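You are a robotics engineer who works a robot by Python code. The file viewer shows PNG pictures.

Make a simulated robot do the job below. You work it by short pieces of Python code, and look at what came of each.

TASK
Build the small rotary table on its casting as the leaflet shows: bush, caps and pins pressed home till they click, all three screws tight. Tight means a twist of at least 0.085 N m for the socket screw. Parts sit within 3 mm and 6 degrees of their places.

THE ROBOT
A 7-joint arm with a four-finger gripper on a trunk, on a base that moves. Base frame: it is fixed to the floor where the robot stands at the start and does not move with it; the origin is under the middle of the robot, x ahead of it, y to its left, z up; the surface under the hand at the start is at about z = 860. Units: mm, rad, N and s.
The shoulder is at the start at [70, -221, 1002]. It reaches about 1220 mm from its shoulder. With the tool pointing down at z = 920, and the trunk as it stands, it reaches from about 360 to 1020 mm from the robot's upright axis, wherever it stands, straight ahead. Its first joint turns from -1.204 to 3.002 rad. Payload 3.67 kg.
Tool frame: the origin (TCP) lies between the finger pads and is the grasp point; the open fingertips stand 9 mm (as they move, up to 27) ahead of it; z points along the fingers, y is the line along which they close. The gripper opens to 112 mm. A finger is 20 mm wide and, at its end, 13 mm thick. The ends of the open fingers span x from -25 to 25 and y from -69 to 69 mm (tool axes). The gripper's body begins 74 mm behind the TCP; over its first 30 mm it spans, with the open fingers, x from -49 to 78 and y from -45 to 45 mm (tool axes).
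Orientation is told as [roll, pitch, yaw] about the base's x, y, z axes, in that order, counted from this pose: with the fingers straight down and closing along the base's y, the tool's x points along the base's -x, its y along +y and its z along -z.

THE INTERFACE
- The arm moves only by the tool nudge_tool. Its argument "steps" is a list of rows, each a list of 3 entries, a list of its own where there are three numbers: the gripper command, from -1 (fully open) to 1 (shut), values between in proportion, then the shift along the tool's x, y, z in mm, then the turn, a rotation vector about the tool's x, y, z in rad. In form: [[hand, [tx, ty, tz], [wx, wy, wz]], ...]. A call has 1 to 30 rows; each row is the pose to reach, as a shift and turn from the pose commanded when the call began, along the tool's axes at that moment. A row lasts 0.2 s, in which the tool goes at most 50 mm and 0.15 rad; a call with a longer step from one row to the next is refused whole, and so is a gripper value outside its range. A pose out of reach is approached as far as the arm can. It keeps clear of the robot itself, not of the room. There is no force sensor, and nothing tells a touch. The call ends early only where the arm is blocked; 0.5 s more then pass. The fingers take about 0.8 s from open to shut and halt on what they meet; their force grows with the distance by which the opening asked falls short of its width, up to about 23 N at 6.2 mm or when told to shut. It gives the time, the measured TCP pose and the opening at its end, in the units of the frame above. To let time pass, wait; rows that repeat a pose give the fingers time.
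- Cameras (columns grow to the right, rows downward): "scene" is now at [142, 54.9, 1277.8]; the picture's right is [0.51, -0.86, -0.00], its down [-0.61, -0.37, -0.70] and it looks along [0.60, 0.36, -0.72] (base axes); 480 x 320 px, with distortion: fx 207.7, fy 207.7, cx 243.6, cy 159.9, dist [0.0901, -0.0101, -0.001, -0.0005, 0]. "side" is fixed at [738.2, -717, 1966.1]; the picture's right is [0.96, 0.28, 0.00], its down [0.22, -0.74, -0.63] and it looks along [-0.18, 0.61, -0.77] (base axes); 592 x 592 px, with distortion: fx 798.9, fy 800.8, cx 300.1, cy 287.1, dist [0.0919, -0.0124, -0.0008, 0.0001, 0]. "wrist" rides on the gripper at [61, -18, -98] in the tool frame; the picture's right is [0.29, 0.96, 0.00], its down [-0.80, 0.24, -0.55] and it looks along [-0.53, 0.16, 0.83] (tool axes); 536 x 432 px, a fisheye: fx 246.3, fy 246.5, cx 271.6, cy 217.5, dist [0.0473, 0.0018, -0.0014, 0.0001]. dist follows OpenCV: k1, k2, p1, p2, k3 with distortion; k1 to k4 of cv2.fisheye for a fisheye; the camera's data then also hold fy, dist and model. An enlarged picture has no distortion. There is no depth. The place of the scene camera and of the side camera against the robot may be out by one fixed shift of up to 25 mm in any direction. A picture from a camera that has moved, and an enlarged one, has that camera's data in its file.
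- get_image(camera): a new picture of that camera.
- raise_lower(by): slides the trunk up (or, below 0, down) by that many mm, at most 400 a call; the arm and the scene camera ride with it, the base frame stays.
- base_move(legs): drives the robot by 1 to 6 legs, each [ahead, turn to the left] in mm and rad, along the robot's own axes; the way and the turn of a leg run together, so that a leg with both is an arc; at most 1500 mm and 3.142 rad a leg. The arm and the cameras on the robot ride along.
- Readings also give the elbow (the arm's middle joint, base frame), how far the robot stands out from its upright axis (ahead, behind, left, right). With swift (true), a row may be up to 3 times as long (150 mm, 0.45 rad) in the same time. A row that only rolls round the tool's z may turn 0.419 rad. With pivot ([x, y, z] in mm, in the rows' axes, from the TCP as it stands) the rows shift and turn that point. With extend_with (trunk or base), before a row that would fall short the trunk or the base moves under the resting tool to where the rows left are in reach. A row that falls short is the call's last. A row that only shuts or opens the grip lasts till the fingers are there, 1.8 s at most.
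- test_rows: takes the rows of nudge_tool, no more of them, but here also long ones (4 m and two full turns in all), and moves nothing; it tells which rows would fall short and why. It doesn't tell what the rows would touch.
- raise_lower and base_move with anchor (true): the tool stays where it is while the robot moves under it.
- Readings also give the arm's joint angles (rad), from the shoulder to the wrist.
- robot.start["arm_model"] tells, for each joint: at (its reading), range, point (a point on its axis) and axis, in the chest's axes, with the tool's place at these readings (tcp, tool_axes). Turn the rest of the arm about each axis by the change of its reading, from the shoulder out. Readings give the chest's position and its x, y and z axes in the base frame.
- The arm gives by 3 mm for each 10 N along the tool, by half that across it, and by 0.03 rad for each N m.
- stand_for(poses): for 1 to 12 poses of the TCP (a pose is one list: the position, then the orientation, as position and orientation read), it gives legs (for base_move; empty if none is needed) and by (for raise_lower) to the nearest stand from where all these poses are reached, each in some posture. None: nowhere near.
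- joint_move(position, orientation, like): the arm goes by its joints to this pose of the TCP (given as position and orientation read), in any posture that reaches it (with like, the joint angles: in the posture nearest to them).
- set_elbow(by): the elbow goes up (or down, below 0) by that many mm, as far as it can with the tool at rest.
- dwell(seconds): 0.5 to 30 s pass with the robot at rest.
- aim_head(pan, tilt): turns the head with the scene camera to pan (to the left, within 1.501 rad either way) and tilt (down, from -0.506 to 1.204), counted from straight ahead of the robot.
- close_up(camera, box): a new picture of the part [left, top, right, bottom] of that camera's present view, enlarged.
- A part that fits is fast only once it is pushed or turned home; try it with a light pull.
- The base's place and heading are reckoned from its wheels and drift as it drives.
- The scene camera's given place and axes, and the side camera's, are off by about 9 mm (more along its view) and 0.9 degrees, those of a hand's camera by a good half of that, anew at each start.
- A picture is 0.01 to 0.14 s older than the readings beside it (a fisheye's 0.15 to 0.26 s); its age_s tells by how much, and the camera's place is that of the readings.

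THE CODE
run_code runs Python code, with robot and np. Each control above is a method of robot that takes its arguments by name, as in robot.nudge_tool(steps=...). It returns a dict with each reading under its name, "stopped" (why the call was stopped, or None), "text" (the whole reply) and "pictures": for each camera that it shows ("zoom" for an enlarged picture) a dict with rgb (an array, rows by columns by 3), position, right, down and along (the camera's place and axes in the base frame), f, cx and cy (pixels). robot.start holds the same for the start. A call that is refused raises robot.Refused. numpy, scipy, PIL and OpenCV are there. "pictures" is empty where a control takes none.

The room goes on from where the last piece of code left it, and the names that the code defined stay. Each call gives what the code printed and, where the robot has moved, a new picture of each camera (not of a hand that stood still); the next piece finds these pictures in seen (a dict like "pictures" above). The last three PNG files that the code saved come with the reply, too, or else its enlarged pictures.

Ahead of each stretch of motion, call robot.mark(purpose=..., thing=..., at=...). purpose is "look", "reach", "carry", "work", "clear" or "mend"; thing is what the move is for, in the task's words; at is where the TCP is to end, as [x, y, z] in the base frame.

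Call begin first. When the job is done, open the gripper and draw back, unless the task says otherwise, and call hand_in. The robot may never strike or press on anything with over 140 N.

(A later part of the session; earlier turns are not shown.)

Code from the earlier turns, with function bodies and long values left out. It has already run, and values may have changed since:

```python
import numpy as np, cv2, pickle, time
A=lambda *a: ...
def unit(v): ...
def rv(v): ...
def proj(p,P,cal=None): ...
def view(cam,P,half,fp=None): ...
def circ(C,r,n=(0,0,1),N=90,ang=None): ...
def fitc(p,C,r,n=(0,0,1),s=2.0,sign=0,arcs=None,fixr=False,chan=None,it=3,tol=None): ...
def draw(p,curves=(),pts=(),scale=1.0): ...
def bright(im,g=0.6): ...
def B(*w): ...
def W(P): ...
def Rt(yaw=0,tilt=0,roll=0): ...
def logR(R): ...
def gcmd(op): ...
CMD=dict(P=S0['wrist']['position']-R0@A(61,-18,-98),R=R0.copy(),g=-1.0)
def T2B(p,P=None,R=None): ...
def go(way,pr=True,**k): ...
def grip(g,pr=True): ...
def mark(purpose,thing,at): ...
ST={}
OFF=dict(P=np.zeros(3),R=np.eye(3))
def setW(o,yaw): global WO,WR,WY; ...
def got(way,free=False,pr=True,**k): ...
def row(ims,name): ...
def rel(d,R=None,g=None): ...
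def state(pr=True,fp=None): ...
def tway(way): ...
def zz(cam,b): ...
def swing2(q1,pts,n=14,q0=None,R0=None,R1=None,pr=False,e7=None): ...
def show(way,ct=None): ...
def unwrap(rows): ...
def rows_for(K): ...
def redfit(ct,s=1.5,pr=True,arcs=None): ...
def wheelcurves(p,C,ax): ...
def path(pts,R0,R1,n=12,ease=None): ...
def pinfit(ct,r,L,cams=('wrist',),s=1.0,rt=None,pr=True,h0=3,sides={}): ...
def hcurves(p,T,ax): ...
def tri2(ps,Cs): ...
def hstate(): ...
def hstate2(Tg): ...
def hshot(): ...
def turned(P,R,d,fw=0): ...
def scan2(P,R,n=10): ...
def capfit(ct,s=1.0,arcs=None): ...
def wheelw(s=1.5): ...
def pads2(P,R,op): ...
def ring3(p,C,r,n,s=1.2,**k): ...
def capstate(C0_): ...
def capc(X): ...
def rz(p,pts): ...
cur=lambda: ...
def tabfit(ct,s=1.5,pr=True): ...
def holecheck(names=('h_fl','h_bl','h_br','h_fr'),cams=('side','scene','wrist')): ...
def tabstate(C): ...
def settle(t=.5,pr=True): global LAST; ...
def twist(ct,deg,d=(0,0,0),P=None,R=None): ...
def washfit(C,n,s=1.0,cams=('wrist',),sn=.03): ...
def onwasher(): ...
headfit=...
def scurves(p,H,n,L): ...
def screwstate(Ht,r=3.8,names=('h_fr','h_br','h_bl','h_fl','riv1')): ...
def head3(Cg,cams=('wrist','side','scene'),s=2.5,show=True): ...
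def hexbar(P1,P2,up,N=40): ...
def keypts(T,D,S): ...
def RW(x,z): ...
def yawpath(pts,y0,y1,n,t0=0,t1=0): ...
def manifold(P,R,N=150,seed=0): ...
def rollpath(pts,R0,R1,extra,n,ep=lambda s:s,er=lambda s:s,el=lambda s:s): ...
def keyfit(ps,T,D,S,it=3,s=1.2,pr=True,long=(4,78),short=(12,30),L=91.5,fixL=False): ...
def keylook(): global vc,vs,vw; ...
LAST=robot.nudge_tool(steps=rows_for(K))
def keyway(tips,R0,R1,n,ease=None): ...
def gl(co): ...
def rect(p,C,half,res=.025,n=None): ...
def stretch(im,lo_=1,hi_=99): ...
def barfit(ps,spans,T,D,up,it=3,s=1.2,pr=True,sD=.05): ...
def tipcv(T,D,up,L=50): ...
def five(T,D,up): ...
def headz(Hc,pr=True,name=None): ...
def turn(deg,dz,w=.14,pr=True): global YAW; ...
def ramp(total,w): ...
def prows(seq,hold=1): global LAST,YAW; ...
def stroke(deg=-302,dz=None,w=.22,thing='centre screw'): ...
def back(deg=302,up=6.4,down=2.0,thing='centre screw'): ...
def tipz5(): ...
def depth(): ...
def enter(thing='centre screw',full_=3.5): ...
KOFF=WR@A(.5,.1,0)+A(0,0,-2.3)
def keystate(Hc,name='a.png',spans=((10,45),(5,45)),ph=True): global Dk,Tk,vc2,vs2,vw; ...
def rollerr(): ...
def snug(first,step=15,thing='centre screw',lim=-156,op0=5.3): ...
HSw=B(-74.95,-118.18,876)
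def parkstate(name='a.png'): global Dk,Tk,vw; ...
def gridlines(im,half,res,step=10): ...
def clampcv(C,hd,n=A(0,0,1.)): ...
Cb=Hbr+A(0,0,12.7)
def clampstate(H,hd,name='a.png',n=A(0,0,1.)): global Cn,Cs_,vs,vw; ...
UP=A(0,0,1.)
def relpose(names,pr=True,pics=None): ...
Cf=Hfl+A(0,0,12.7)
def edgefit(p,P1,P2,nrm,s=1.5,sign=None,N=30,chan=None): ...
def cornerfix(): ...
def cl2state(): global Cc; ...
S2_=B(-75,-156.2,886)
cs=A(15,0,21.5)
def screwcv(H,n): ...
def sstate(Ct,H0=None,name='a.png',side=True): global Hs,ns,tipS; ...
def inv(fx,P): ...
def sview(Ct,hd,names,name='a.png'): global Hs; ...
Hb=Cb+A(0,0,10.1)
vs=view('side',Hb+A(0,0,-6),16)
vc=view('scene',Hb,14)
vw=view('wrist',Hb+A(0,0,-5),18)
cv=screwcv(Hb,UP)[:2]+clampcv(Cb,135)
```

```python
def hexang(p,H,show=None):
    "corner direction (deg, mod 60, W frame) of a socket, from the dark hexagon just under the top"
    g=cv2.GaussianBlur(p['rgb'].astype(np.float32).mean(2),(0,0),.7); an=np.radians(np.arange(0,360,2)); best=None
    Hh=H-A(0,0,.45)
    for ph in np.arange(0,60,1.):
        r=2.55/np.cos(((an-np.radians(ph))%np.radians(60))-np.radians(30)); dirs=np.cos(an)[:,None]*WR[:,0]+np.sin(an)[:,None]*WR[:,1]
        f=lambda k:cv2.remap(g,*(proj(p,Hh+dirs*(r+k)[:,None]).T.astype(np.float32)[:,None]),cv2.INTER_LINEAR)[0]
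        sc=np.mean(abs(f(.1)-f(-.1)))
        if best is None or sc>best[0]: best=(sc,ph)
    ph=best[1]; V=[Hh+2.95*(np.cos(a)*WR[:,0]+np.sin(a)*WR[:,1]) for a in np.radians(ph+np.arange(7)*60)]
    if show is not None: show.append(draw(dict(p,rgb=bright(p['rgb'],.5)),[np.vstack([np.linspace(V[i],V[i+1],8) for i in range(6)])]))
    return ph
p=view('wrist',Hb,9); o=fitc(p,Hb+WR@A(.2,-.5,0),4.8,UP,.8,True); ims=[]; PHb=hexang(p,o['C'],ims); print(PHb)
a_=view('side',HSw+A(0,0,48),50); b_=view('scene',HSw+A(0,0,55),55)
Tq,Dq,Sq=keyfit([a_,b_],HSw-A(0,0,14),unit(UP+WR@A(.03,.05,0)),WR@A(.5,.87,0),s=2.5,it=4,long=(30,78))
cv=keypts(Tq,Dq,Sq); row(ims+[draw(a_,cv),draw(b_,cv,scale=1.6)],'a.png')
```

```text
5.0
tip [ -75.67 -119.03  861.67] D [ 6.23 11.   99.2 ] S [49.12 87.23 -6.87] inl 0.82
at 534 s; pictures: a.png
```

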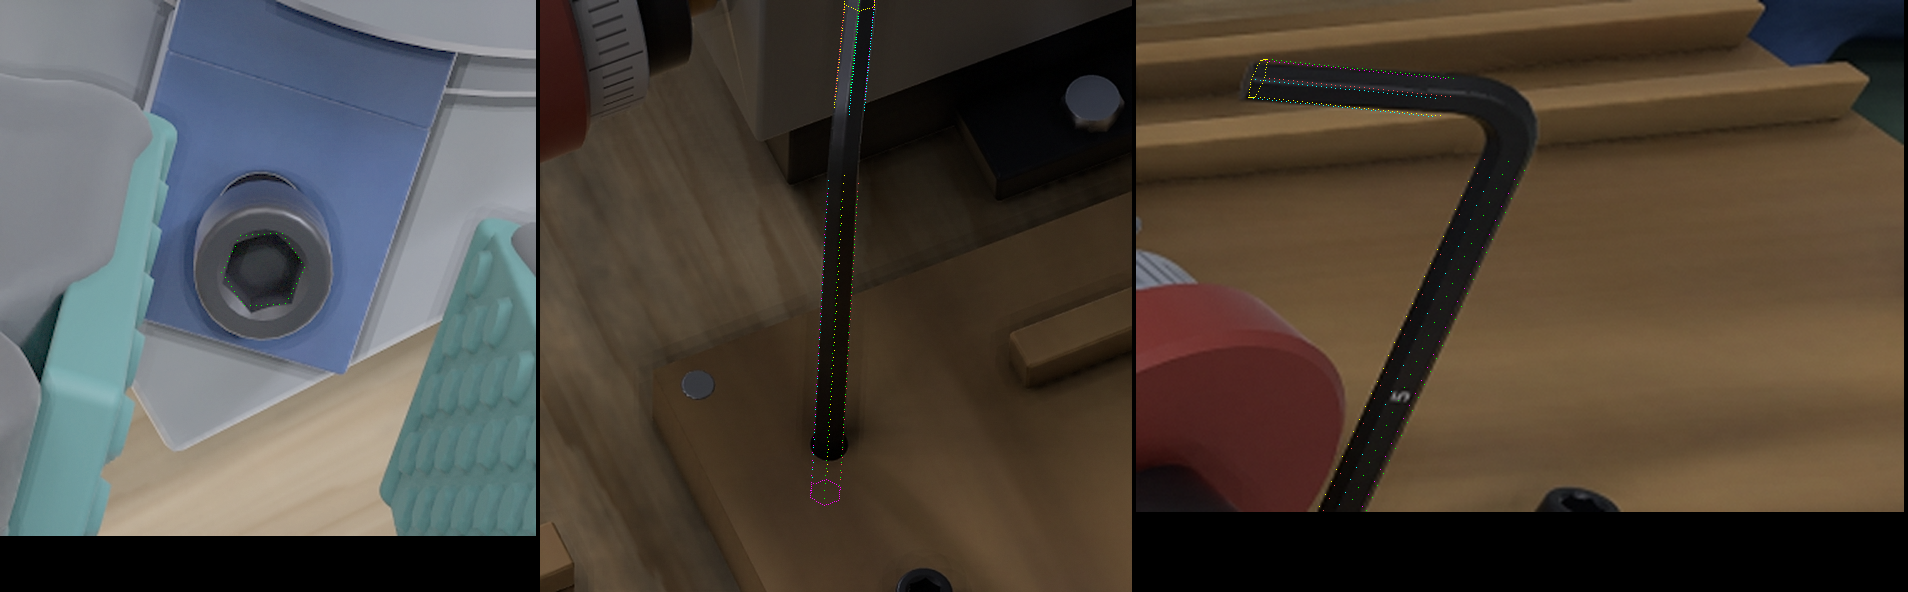

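```python
Rs=Rt(-45); Ps=S2_-Rs@cs
OFF.update(P=WR@A(1.,.4,0)+A(0,0,-2.2),R=np.eye(3))
mark('reach','screw',Ps)
wy=path([CMD['P']+OFF['P'],B(25,-105,1000),B(-25,-158,975),B(-55,-170,945),Ps+A(0,0,24),Ps+A(0,0,12)],CMD['R'],Rs,14)
got([(P,R,gcmd(20)) for P,R in wy],v=20); settle()
vw=view('wrist',S2_,16); o=fitc(vw,S2_,4.9,UP,2.,True); o=fitc(vw,o['C'],4.9,UP,.7,True); print((o['C']-S2_)@WR,o['r'],o['rms'])
row([draw(dict(vw,rgb=bright(vw['rgb'],.7)),[circ(o['C'],4.9,UP,60)])],'a.png')
dd=o['C']-T2B(cs,ST['P'],ST['R']); print(dd@WR)
```

```text
TCP W [ -65.17 -167.14  920.37] true-cmd [ 0.22  0.06 -1.33] read-cmd [-0.11  1.09 -2.34] mrad [-4.97 -1.07 -1.01] open 19.5 q [ 2.15  0.32  0.82  1.28 -0.87 -1.28  0.73] t 537.0
TCP W [ -65.19 -167.27  920.25] true-cmd [ 0.21 -0.06 -1.45] read-cmd [-0.09  0.95 -2.44] mrad [-4.81 -0.79 -0.98] open 19.5 q [ 2.15  0.32  0.82  1.28 -0.87 -1.28  0.73] t 537.5
[-0.72 -0.02  0.  ] 4.850571092917341 0.028499498298040517
[  0.04   0.53 -12.69]
at 538 s; pictures: scene, wrist, side, a.png
```

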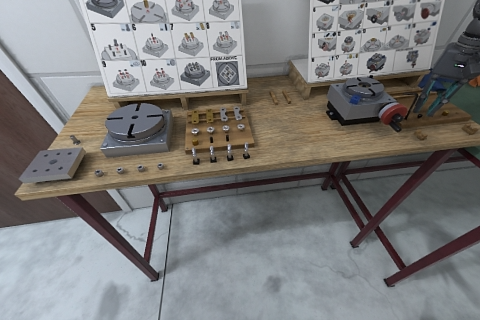

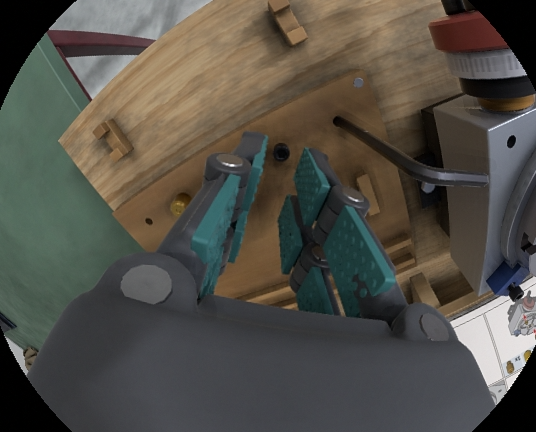

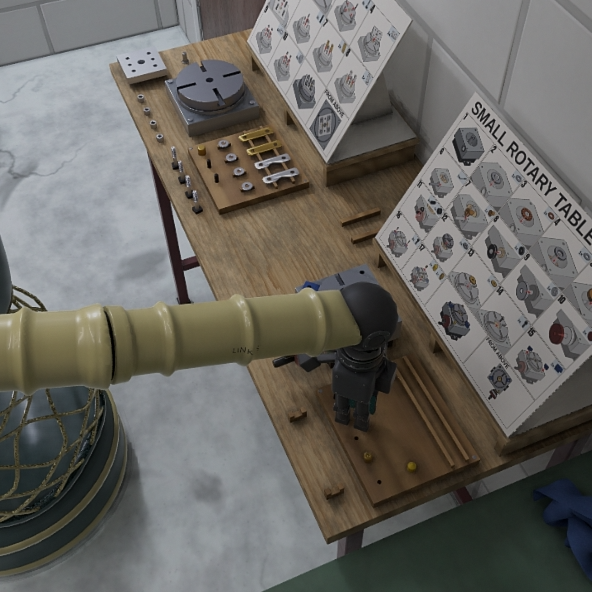

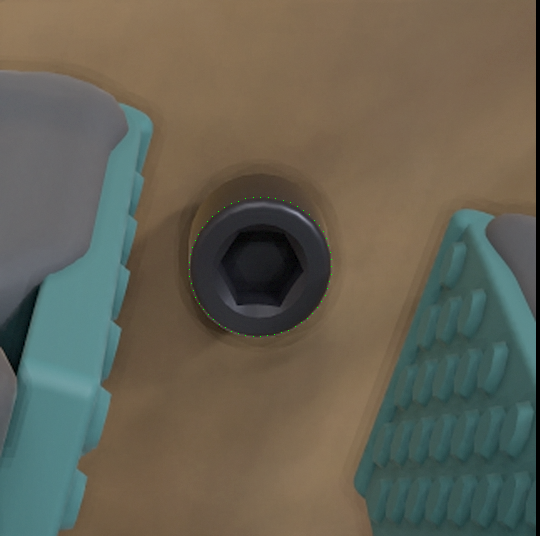

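```python
dd[:2]*=.7
go([(CMD['P']+dd*A(1,1,.4),CMD['R']),(CMD['P']+dd,CMD['R'])],v=4,tail=False,pr=False); grip(gcmd(2),pr=False); state()
if 8.5<LAST['opening']<11:
    hb=Cf+A(0,0,24+3.5)
    c0=T2B(cs,CMD['P']+OFF['P'],CMD['R'])
    mark('carry','screw',Cf+A(0,0,10.5)-Rt(135)@cs)
    go([rel([0,0,17])],v=5,tail=False,pr=False)
    cs_=A([c0+A(0,0,17),c0+A(0,0,45),B(-55,-160,975),B(-35,-120,1000),B(-35,10,998),hb+A(0,0,12),hb]); L_=np.r_[0,np.cumsum(np.linalg.norm(np.diff(cs_,axis=0),axis=1))]
    wy=[]
    for s in np.arange(1,31)/30:
        Rr=Rt(-45+180*np.interp(s,[0,.24,.92,1],[0,0,1,1])); wy.append((A([np.interp(s*L_[-1],L_,cs_[:,k]) for k in range(3)])-Rr@cs,Rr))
    got(wy,v=20,w=.148); settle(); sview(Cf,-45,['h_bl','h_fr','cs'])
```

```text
TCP W [ -65.88 -166.51  906.53] true-cmd [-0.51  0.32 -2.47] read-cmd [ 1.07 -0.03 -1.55] mrad [-4.95 -0.39 -1.31] open 9.5 q [ 2.13  0.33  0.83  1.29 -0.89 -1.28  0.74] t 539.2
TCP W [-58.41  58.47 997.04] true-cmd [ 0.19  1.26 -2.86] read-cmd [ 0.07  0.3  -2.04] mrad [ 2.4   0.2  -3.84] open 9.5 q [ 2.03  0.32  1.35  1.51 -1.13 -1.54 -1.91] t 546.5
TCP W [-58.36  58.55 997.15] true-cmd [ 0.25  1.34 -2.75] read-cmd [ 0.13  0.38 -1.94] mrad [ 2.39  0.31 -3.94] open 9.5 q [ 2.03  0.32  1.35  1.51 -1.13 -1.54 -1.91] t 547.0
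 head by cs [ 0.39  0.68 27.58] read [512.2, 68.7, 997.3]
at 547 s; pictures: scene, wrist, side, a.png
```

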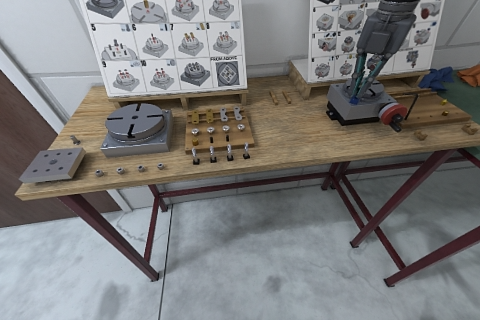

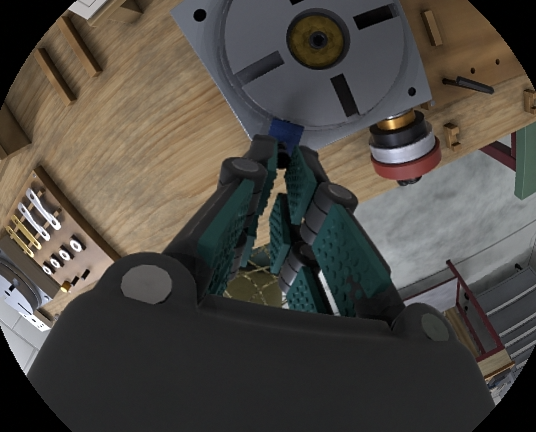

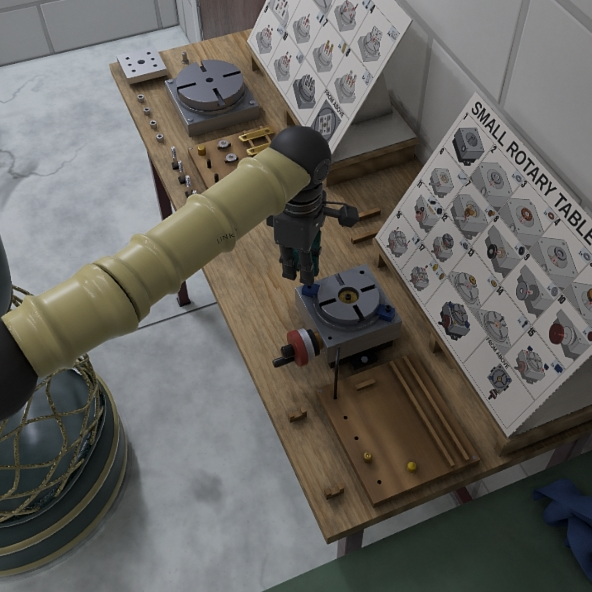

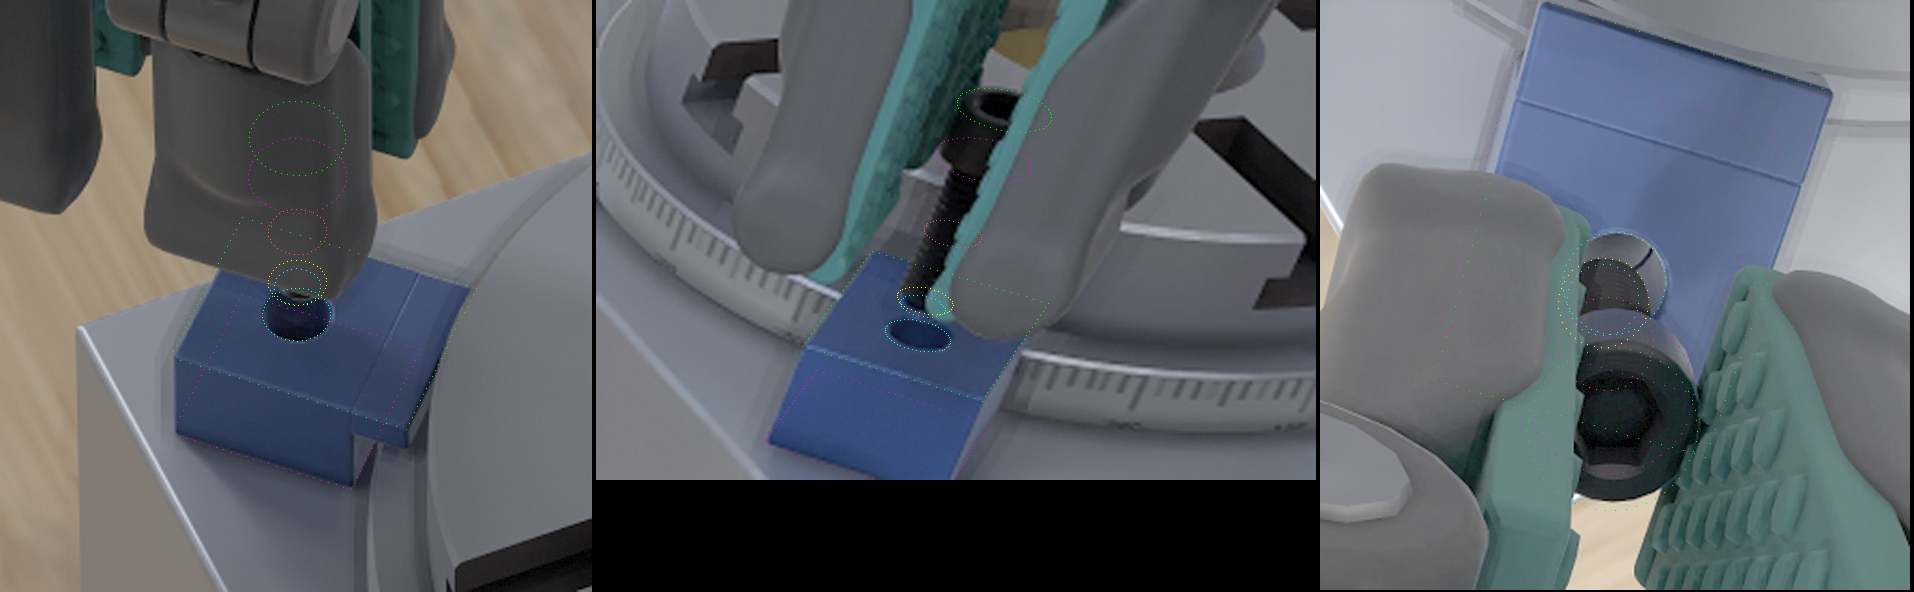

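```python
go([rel([-.2,-.25,-1]),rel([-.25,-.3,-2.7])],v=.8); settle(); sview(Cf,-45,['h_bl','h_fr','cs'])
```

```text
TCP W [-57.94  56.16 993.98] true-cmd [ 0.92 -0.74 -3.22] read-cmd [ 1.25 -0.31 -2.24] mrad [ 2.11  1.05 -5.51] open 9.5 q [ 2.03  0.32  1.35  1.51 -1.13 -1.53 -1.91] t 548.1
TCP W [-58.08  56.15 994.08] true-cmd [ 0.78 -0.76 -3.12] read-cmd [ 1.05 -0.4  -2.14] mrad [ 2.06  1.   -5.52] open 9.5 q [ 2.03  0.32  1.35  1.51 -1.13 -1.53 -1.91] t 548.6
 head by cs [-0.43 -0.11 24.52] read [513.4, 68.3, 994.4]
at 549 s; pictures: scene, wrist, side, a.png
```

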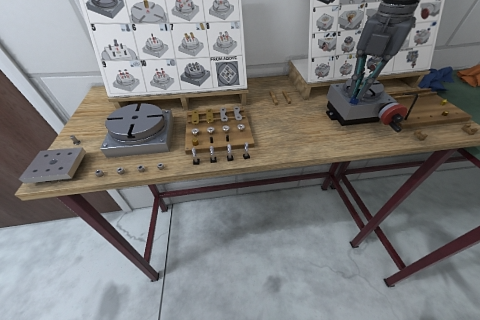

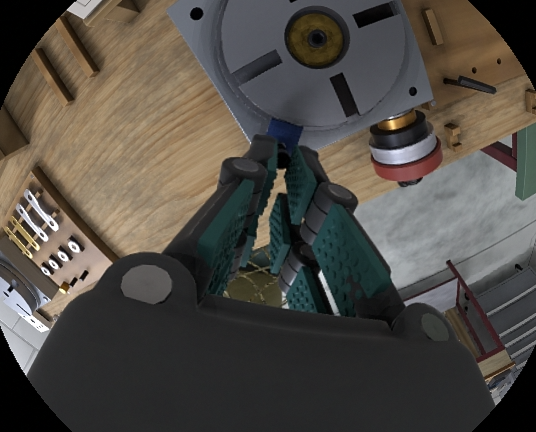

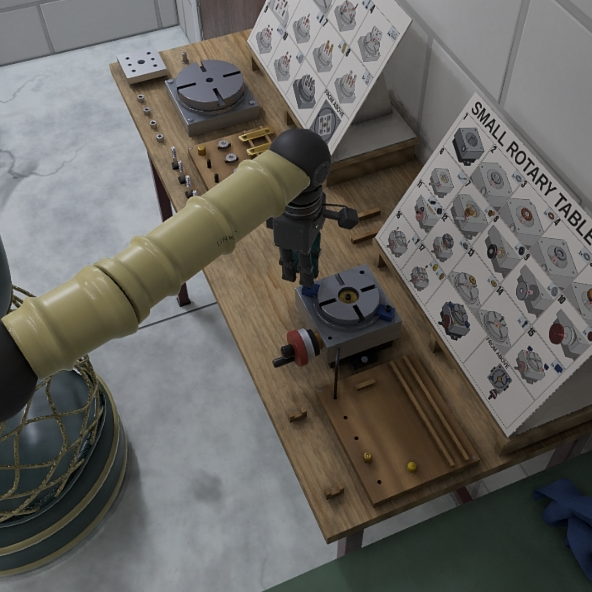

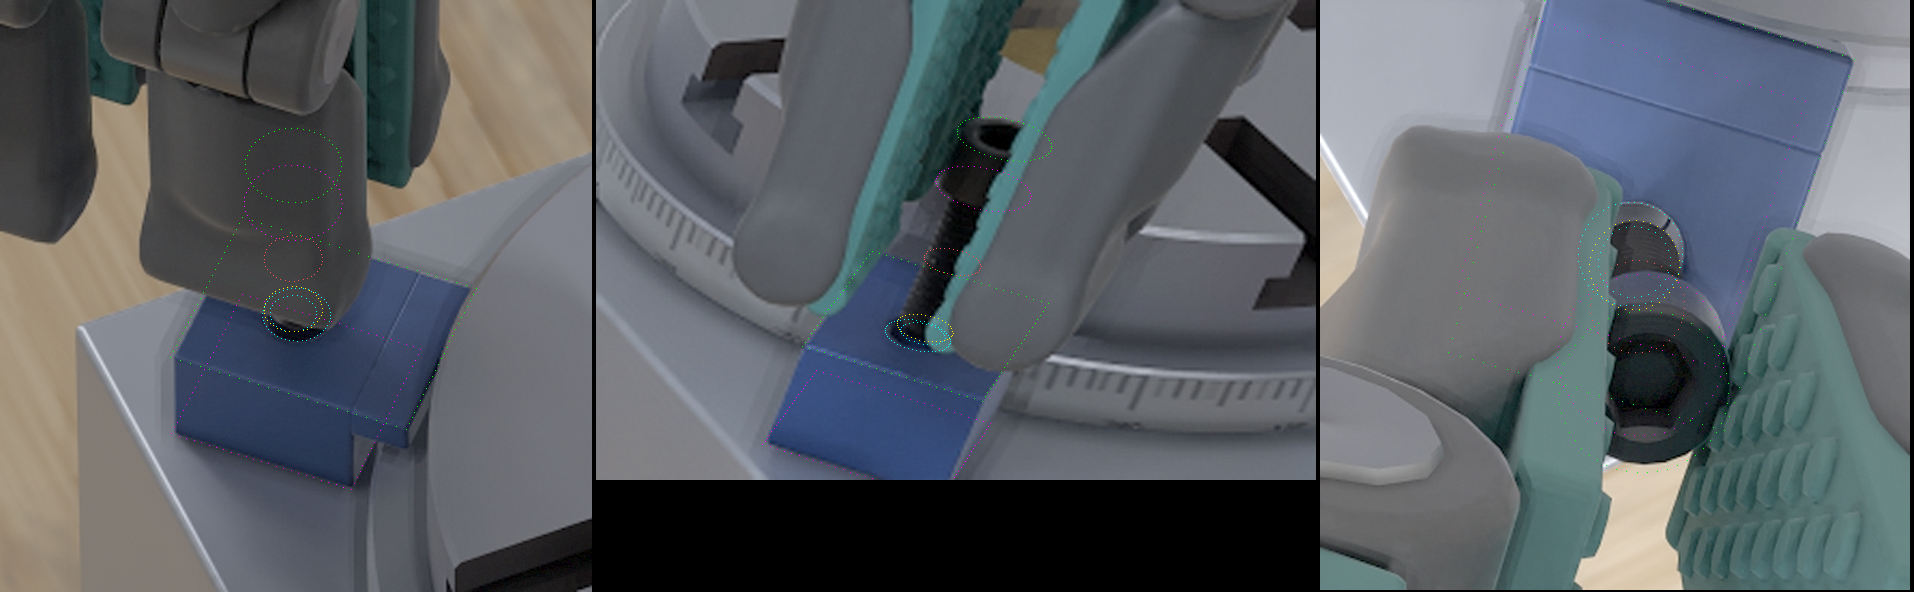

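```python
go([rel([.1,.05,-2]),rel([.3,.15,-8]),rel([.3,.15,-14.5])],v=2); settle(); sview(Cf,-45,['h_bl','h_fr','cs'])
```

```text
TCP W [-58.3   57.32 981.35] true-cmd [ 0.26  0.27 -1.35] read-cmd [ 0.19 -1.38 -1.44] mrad [ 2.38  0.28 -2.23] open 9.5 q [ 2.02  0.32  1.34  1.52 -1.14 -1.51 -1.91] t 550.6
TCP W [-58.16  57.71 980.86] true-cmd [ 0.4   0.65 -1.84] read-cmd [ 0.29 -0.94 -1.94] mrad [ 2.16  0.6  -4.16] open 8.8 q [ 2.01  0.32  1.34  1.52 -1.15 -1.52 -1.9 ] t 551.1
 head by cs [-0.18  0.11 10.27] read [513.3, 67.7, 980.1]
at 551 s; pictures: scene, wrist, side, a.png
```

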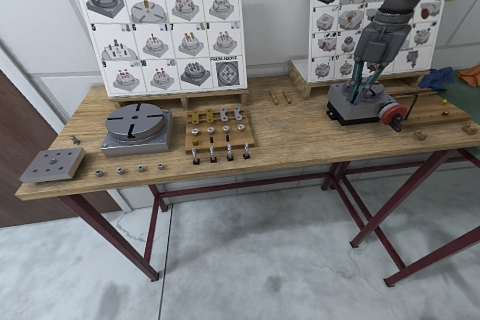

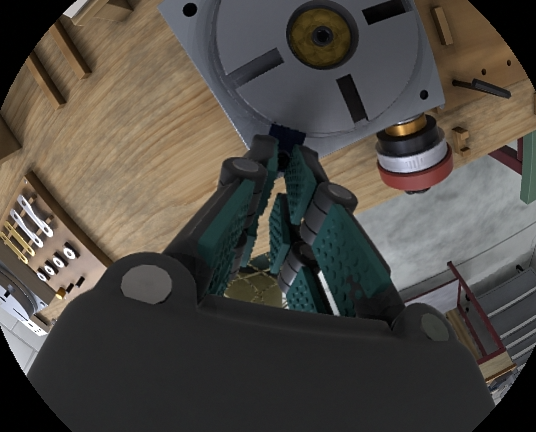

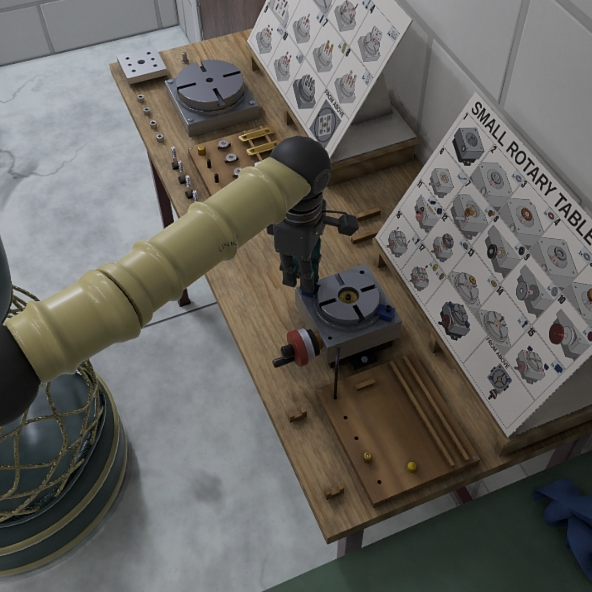

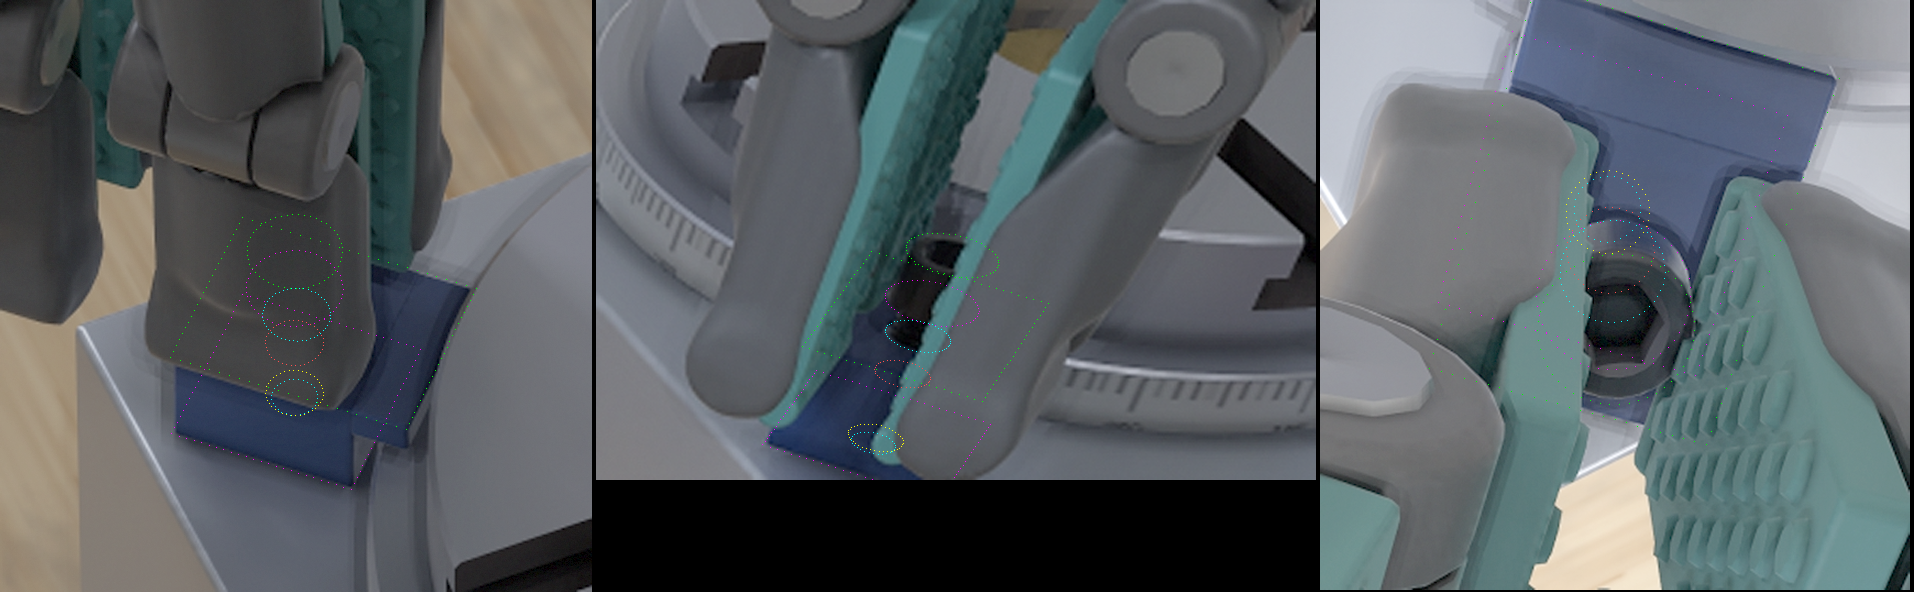

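```python
mark('clear','screw',CMD['P']+A(0,0,16))
go([rel([0,0,0],None,gcmd(18)),rel([0,0,0],None,gcmd(18))],pr=False,hold=2)
go([rel([0,0,16],None,gcmd(18))],v=6,pr=False); state()
Hf=Cf+A(0,0,10.1); ims=[]
p=view('wrist',Hf,9); o=fitc(p,Hf,4.8,UP,1.6,True); o=fitc(p,o['C'],4.8,UP,.6,True); PHf=hexang(p,o['C'],ims); print(PHf)
vc=view('scene',Hf+A(0,0,-5),18); ims.append(draw(dict(vc,rgb=bright(vc['rgb'],.7)),screwcv(Hf,UP)[:2]+clampcv(Cf,-45),scale=1.6))
a_=view('side',HSw+A(0,0,48),50); b_=view('scene',HSw+A(0,0,55),55)
Sq=unit(Sq-Dq*(Dq@Sq)); Tq,Dq,Sq=keyfit([a_,b_],Tq,Dq,Sq,s=1.5,it=4,long=(30,78))
ims.append(draw(b_,keypts(Tq,Dq,Sq),scale=1.2)); row(ims,'a.png')
kt=A(12.8,0,97.); Rq=np.c_[-Sq,np.cross(-Dq,-Sq),-Dq]; Pq=Tq-Rq@kt; print(W(Pq))
```

```text
TCP W [-58.08  57.45 996.85] true-cmd [ 0.48  0.39 -1.85] read-cmd [ 0.52  0.43 -3.04] mrad [ 0.58  3.07 -2.98] open 18.3 q [ 2.03  0.32  1.35  1.51 -1.13 -1.54 -1.92] t 554.1
58.0
tip [ -75.43 -118.67  862.86] D [ 5.99 10.75 99.24] S [ 48.75  86.44 -12.3 ] inl 0.97
[-63.38 -97.18 957.55]
at 554 s; pictures: scene, wrist, side, a.png
```

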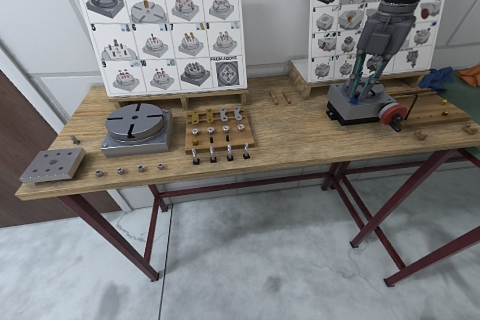

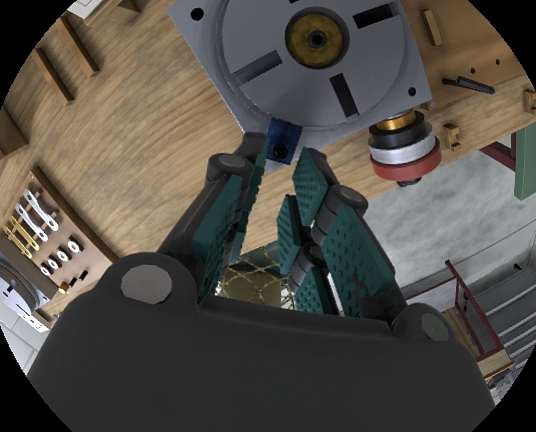

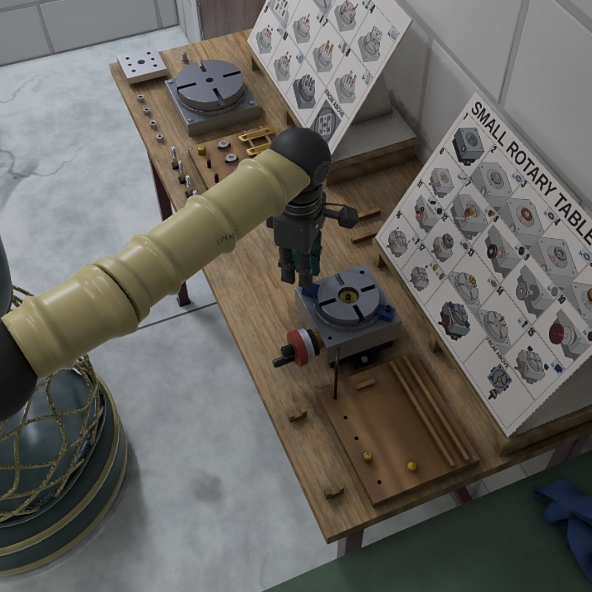

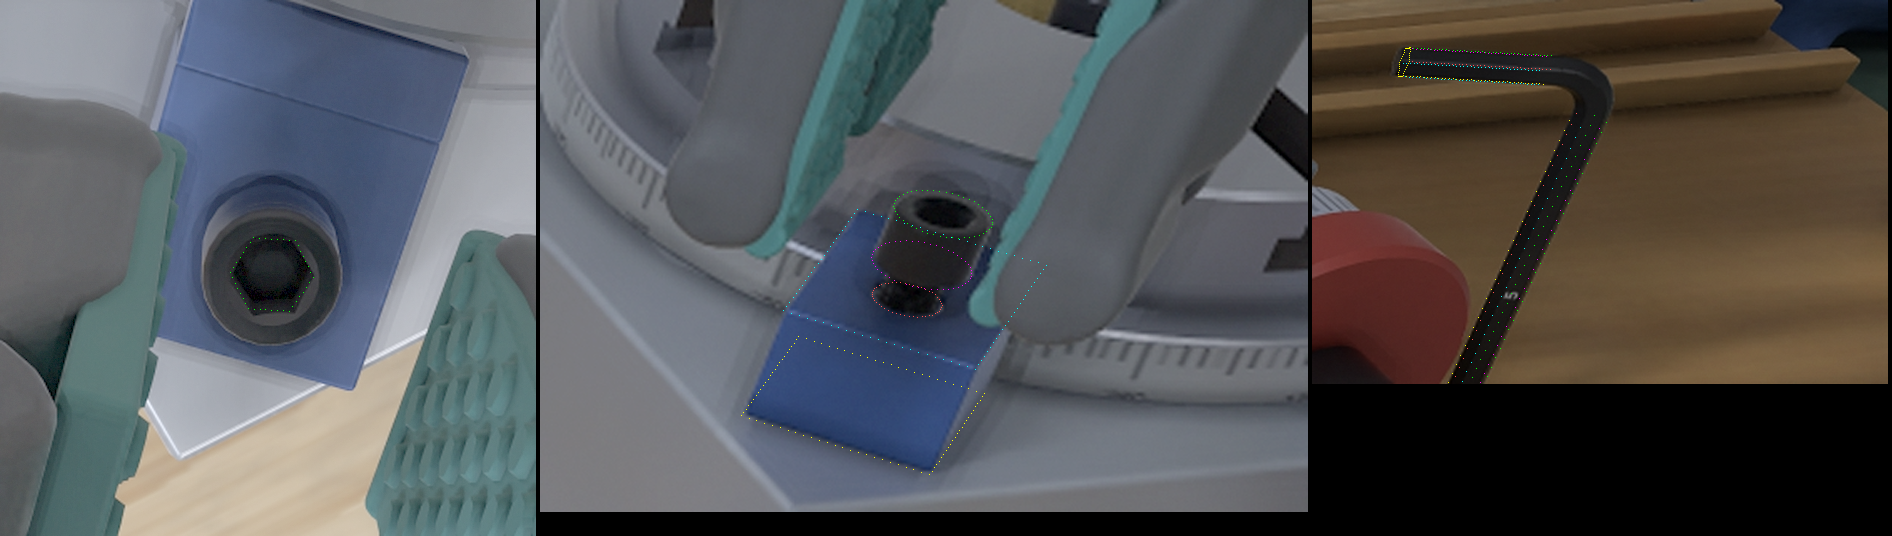

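```python
mark('reach','hex key',Pq)
OFF.update(P=WR@A(.5,.3,0)+A(0,0,-2.0),R=np.eye(3))
Ph=Pq+Dq*32
wy=path([CMD['P']+OFF['P'],B(-60,30,1008),B(-60,-60,1010),Ph+Dq*10,Ph],CMD['R'],Rq,14,ease=lambda s:min(1,s/.85))
got([(P,R,gcmd(17)) for P,R in wy],v=18,w=.14); settle()
vw=view('wrist',Tq+Dq*88+Sq*12,30); b_=view('scene',Tq+Dq*98+Sq*12,40); a_=view('side',Tq+Dq*90+Sq*12,45)
cv=keypts(Tq,Dq,Sq)+pads2(ST['P'],ST['R'],LAST['opening'])
row([draw(dict(vw,rgb=bright(vw['rgb'],.6)),cv),draw(a_,cv),draw(b_,cv,scale=1.6)],'a.png')
print(ST['R'].T@(Tq-ST['P']),ST['R'].T@Dq*1000,ST['R'].T@Sq*1000)
```

```text
TCP W [-62.01 -94.12 988.43] true-cmd [-0.05 -0.08 -2.87] read-cmd [ 0.14 -0.66 -3.04] mrad [ 2.48 -1.72 -0.36] open 18.3 q [ 2.1   0.34  1.11  1.34 -1.12 -1.53 -0.89] t 557.3
TCP W [-61.74 -93.74 988.22] true-cmd [ 0.22  0.3  -3.08] read-cmd [ 0.62  0.24 -2.74] mrad [ 2.4  -1.38 -0.11] open 18.3 q [ 2.1   0.34  1.11  1.34 -1.12 -1.53 -0.89] t 557.8
[ 13.15  -0.24 127.88] [   -2.77    -0.01 -1000.  ] [-1000.       0.12     2.77]
at 558 s; pictures: scene, wrist, side, a.png
```

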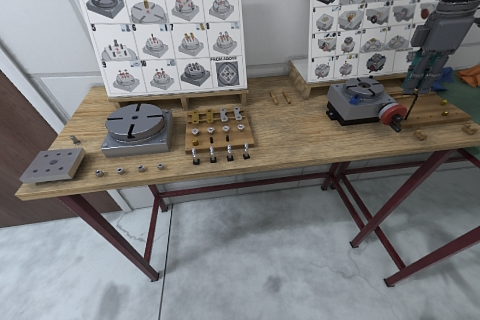

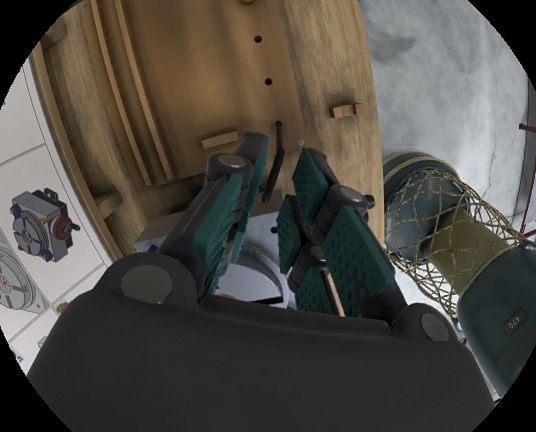

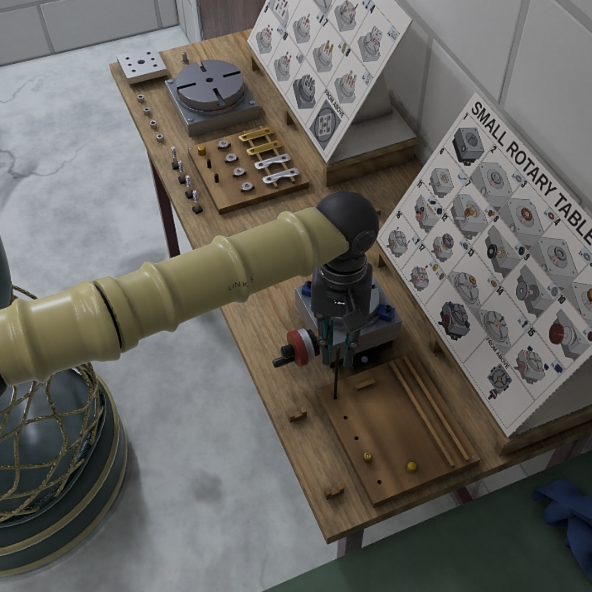

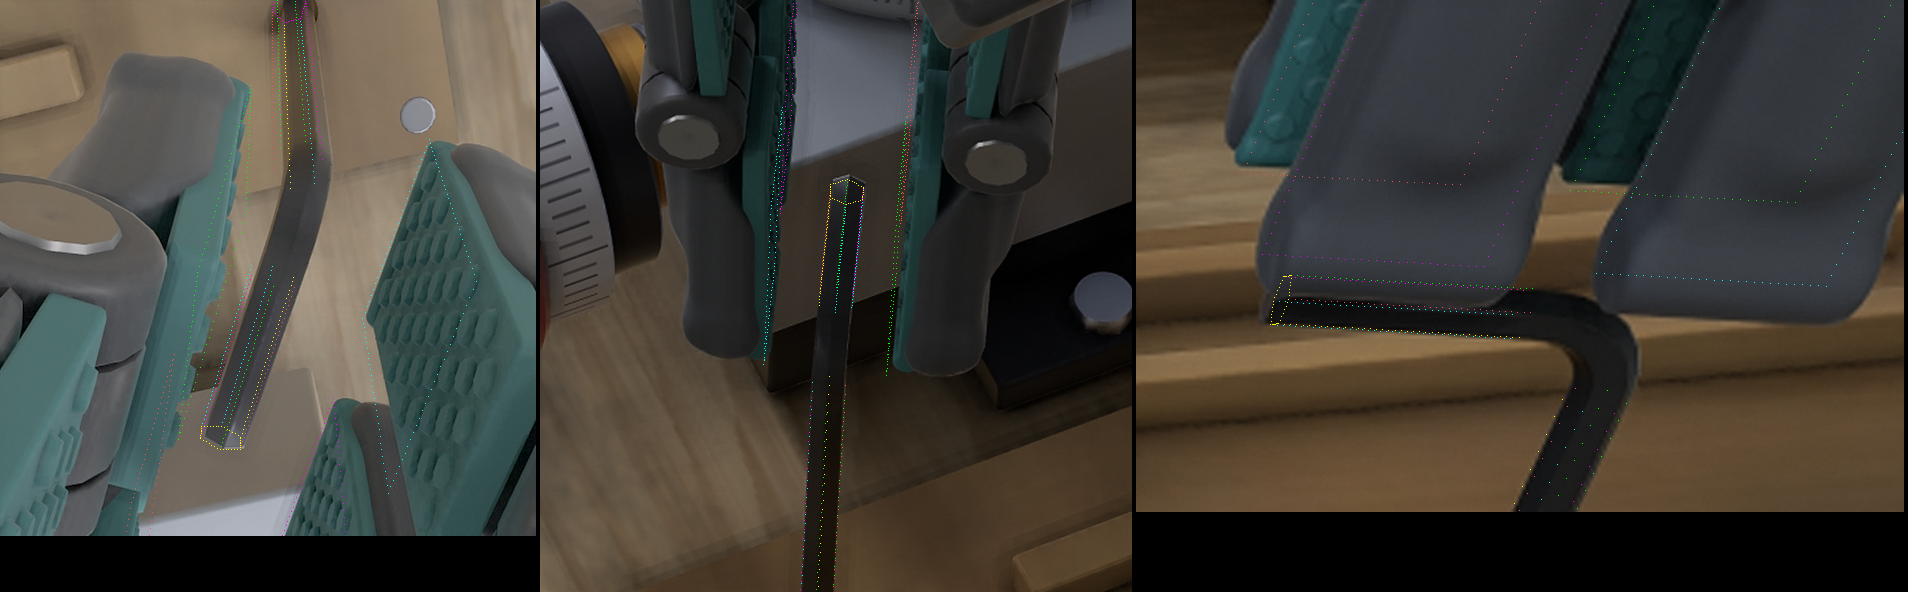

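```python
dz=ST['R'].T@(Tq-ST['P'])-kt; d=CMD['R']@A(dz[0]*.5,.2,dz[2]); print(d@WR)
go([(CMD['P']+d,CMD['R'])],v=7,tail=False,pr=False); grip(1,pr=False); settle()
print(ST['R'].T@(Tq-ST['P']))
vw=view('wrist',Tq+Dq*20,25); b_=view('scene',Tq+Dq*70+Sq*12,45); a_=view('side',Tq+Dq*60+Sq*12,55)
cv=keypts(Tq,Dq,Sq)
row([draw(dict(vw,rgb=bright(vw['rgb'],.6)),cv),draw(a_,cv),draw(b_,cv,scale=1.6)],'a.png')
```

```text
[ -2.11  -3.37 -30.62]
TCP W [-64.82 -97.54 958.81] true-cmd [-0.75 -0.13 -1.88] read-cmd [ 1.28  0.14 -0.82] mrad [ 1.62 -4.04  0.17] open 5.3 q [ 2.08  0.35  1.1   1.37 -1.14 -1.5  -0.87] t 560.5
[11.96 -0.82 98.09]
at 561 s; pictures: scene, wrist, side, a.png
```

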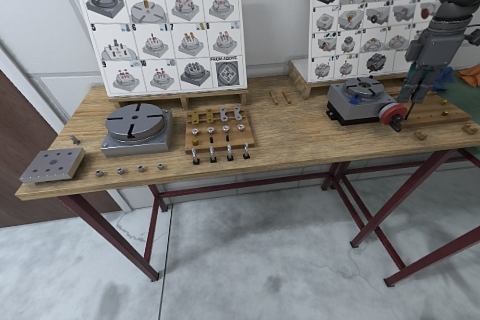

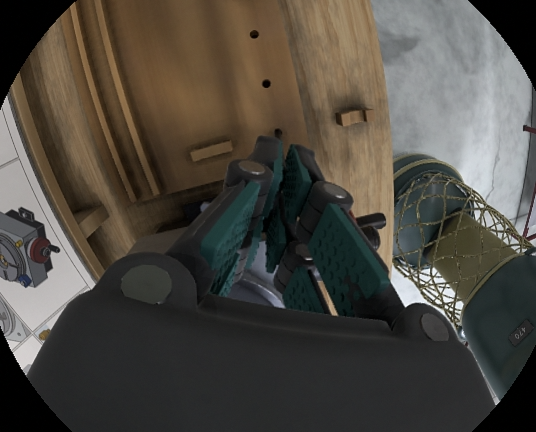

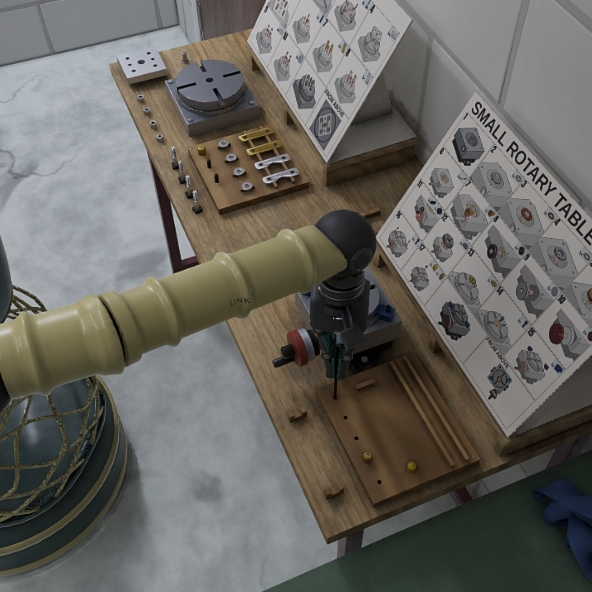

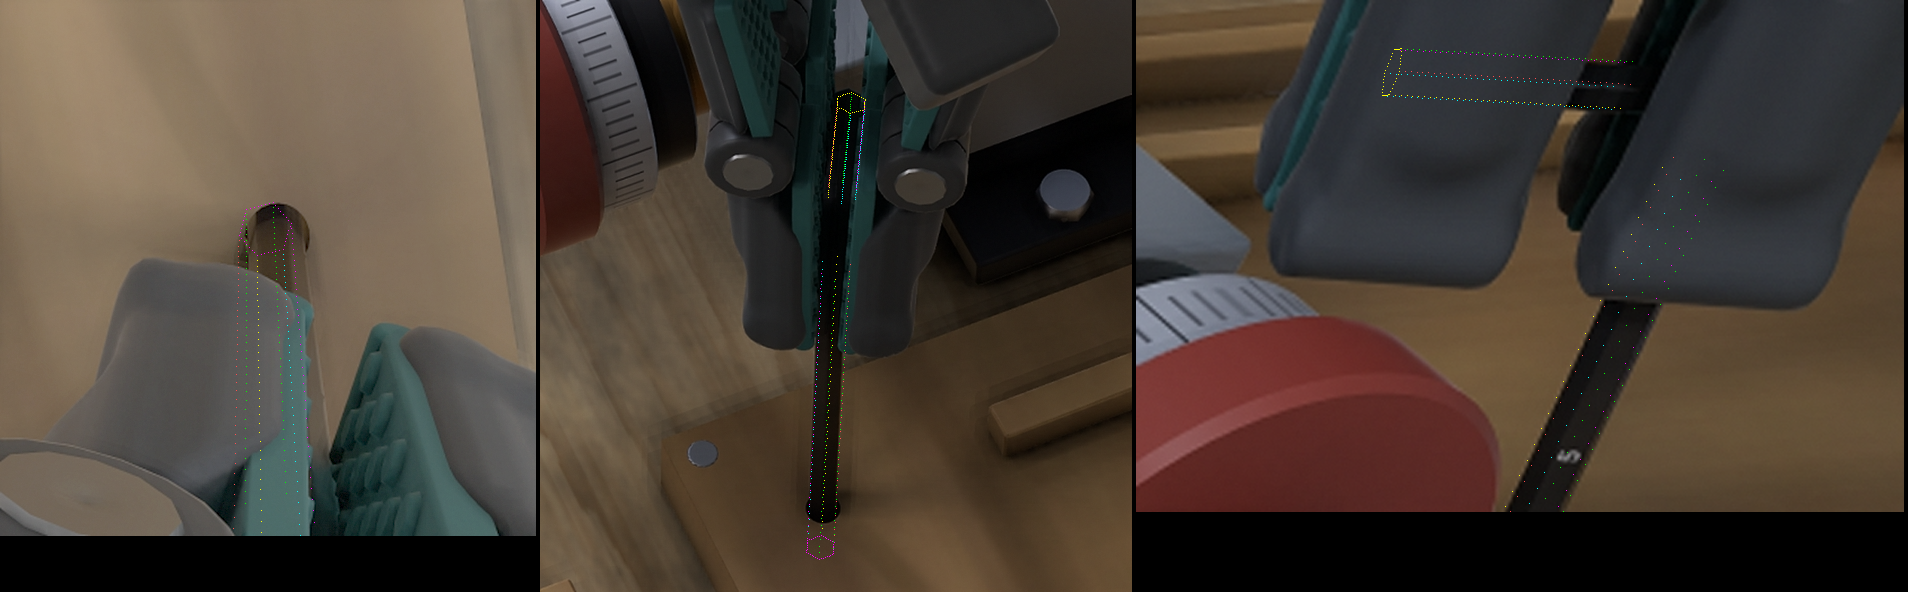

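```python
kt=A(12.3,0,98.5); kd=A(0,0,-1.)
Hc=Hf.copy(); Y1=178.
P0_,R0_=CMD['P'].copy(),CMD['R'].copy(); Rv=Rt(60.6); e=logR(R0_.T@Rv)
piv=A(kt[0],0,kt[2]-8); pw=P0_+R0_@piv
wy=[]
for s,dz in ((.35,1),(.7,4),(1,9),(1,18)):
    Rr=R0_@rv(e*s); wy.append((pw+A(0,0,dz)-Rr@piv,Rr))
t0=wy[-1][0]+Rv@kt
tips=A([t0,t0+A(0,0,40),B(-72,-108,965),B(-58,-60,982),B(-47,30,982),Hc+A(0,0,14)-KOFF,Hc+A(0,0,5)-KOFF]); L_=np.r_[0,np.cumsum(np.linalg.norm(np.diff(tips,axis=0),axis=1))]
wy2=[]
for s in np.arange(1,25)/24:
    Rr=Rt(60.6+(Y1-60.6)*np.interp(s,[0,.12,.9,1],[0,0,1,1])); wy2.append((A([np.interp(s*L_[-1],L_,tips[:,k]) for k in range(3)])-Rr@kt,Rr))
r_=tway(wy2[1::2]+[(Hc-KOFF-Rt(y)@kt,Rt(y)) for y in np.linspace(Y1,-175,12)]); print(r_)
if r_.startswith('every'):
    mark('carry','hex key',wy2[-1][0])
    go(wy,v=4,w=.04,tail=False,pr=False); go(wy2,v=18,w=.14); YAW=Y1; settle(); keystate(Hc)
```

```text
every row is in reach
TCP W [ -57.95   48.39 1062.91] true-cmd [ 1.84  1.06 -1.69] read-cmd [ 2.13  0.74 -1.14] mrad [-2.14 -1.28 -7.69] open 5.3 q [ 2.02  0.32  1.47  1.44 -1.15 -1.67 -2.68] t 566.7
TCP W [ -58.02   47.89 1062.59] true-cmd [ 1.77  0.56 -2.01] read-cmd [ 2.1   0.25 -1.44] mrad [-1.55 -1.51 -7.98] open 5.3 q [ 2.02  0.32  1.47  1.44 -1.15 -1.67 -2.68] t 567.2
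 tip-head [0.33 2.5  5.14] D [-2.5  -3.35] cmd tip-head [0.   0.   5.16]
at 567 s; pictures: scene, wrist, side, a.png
```

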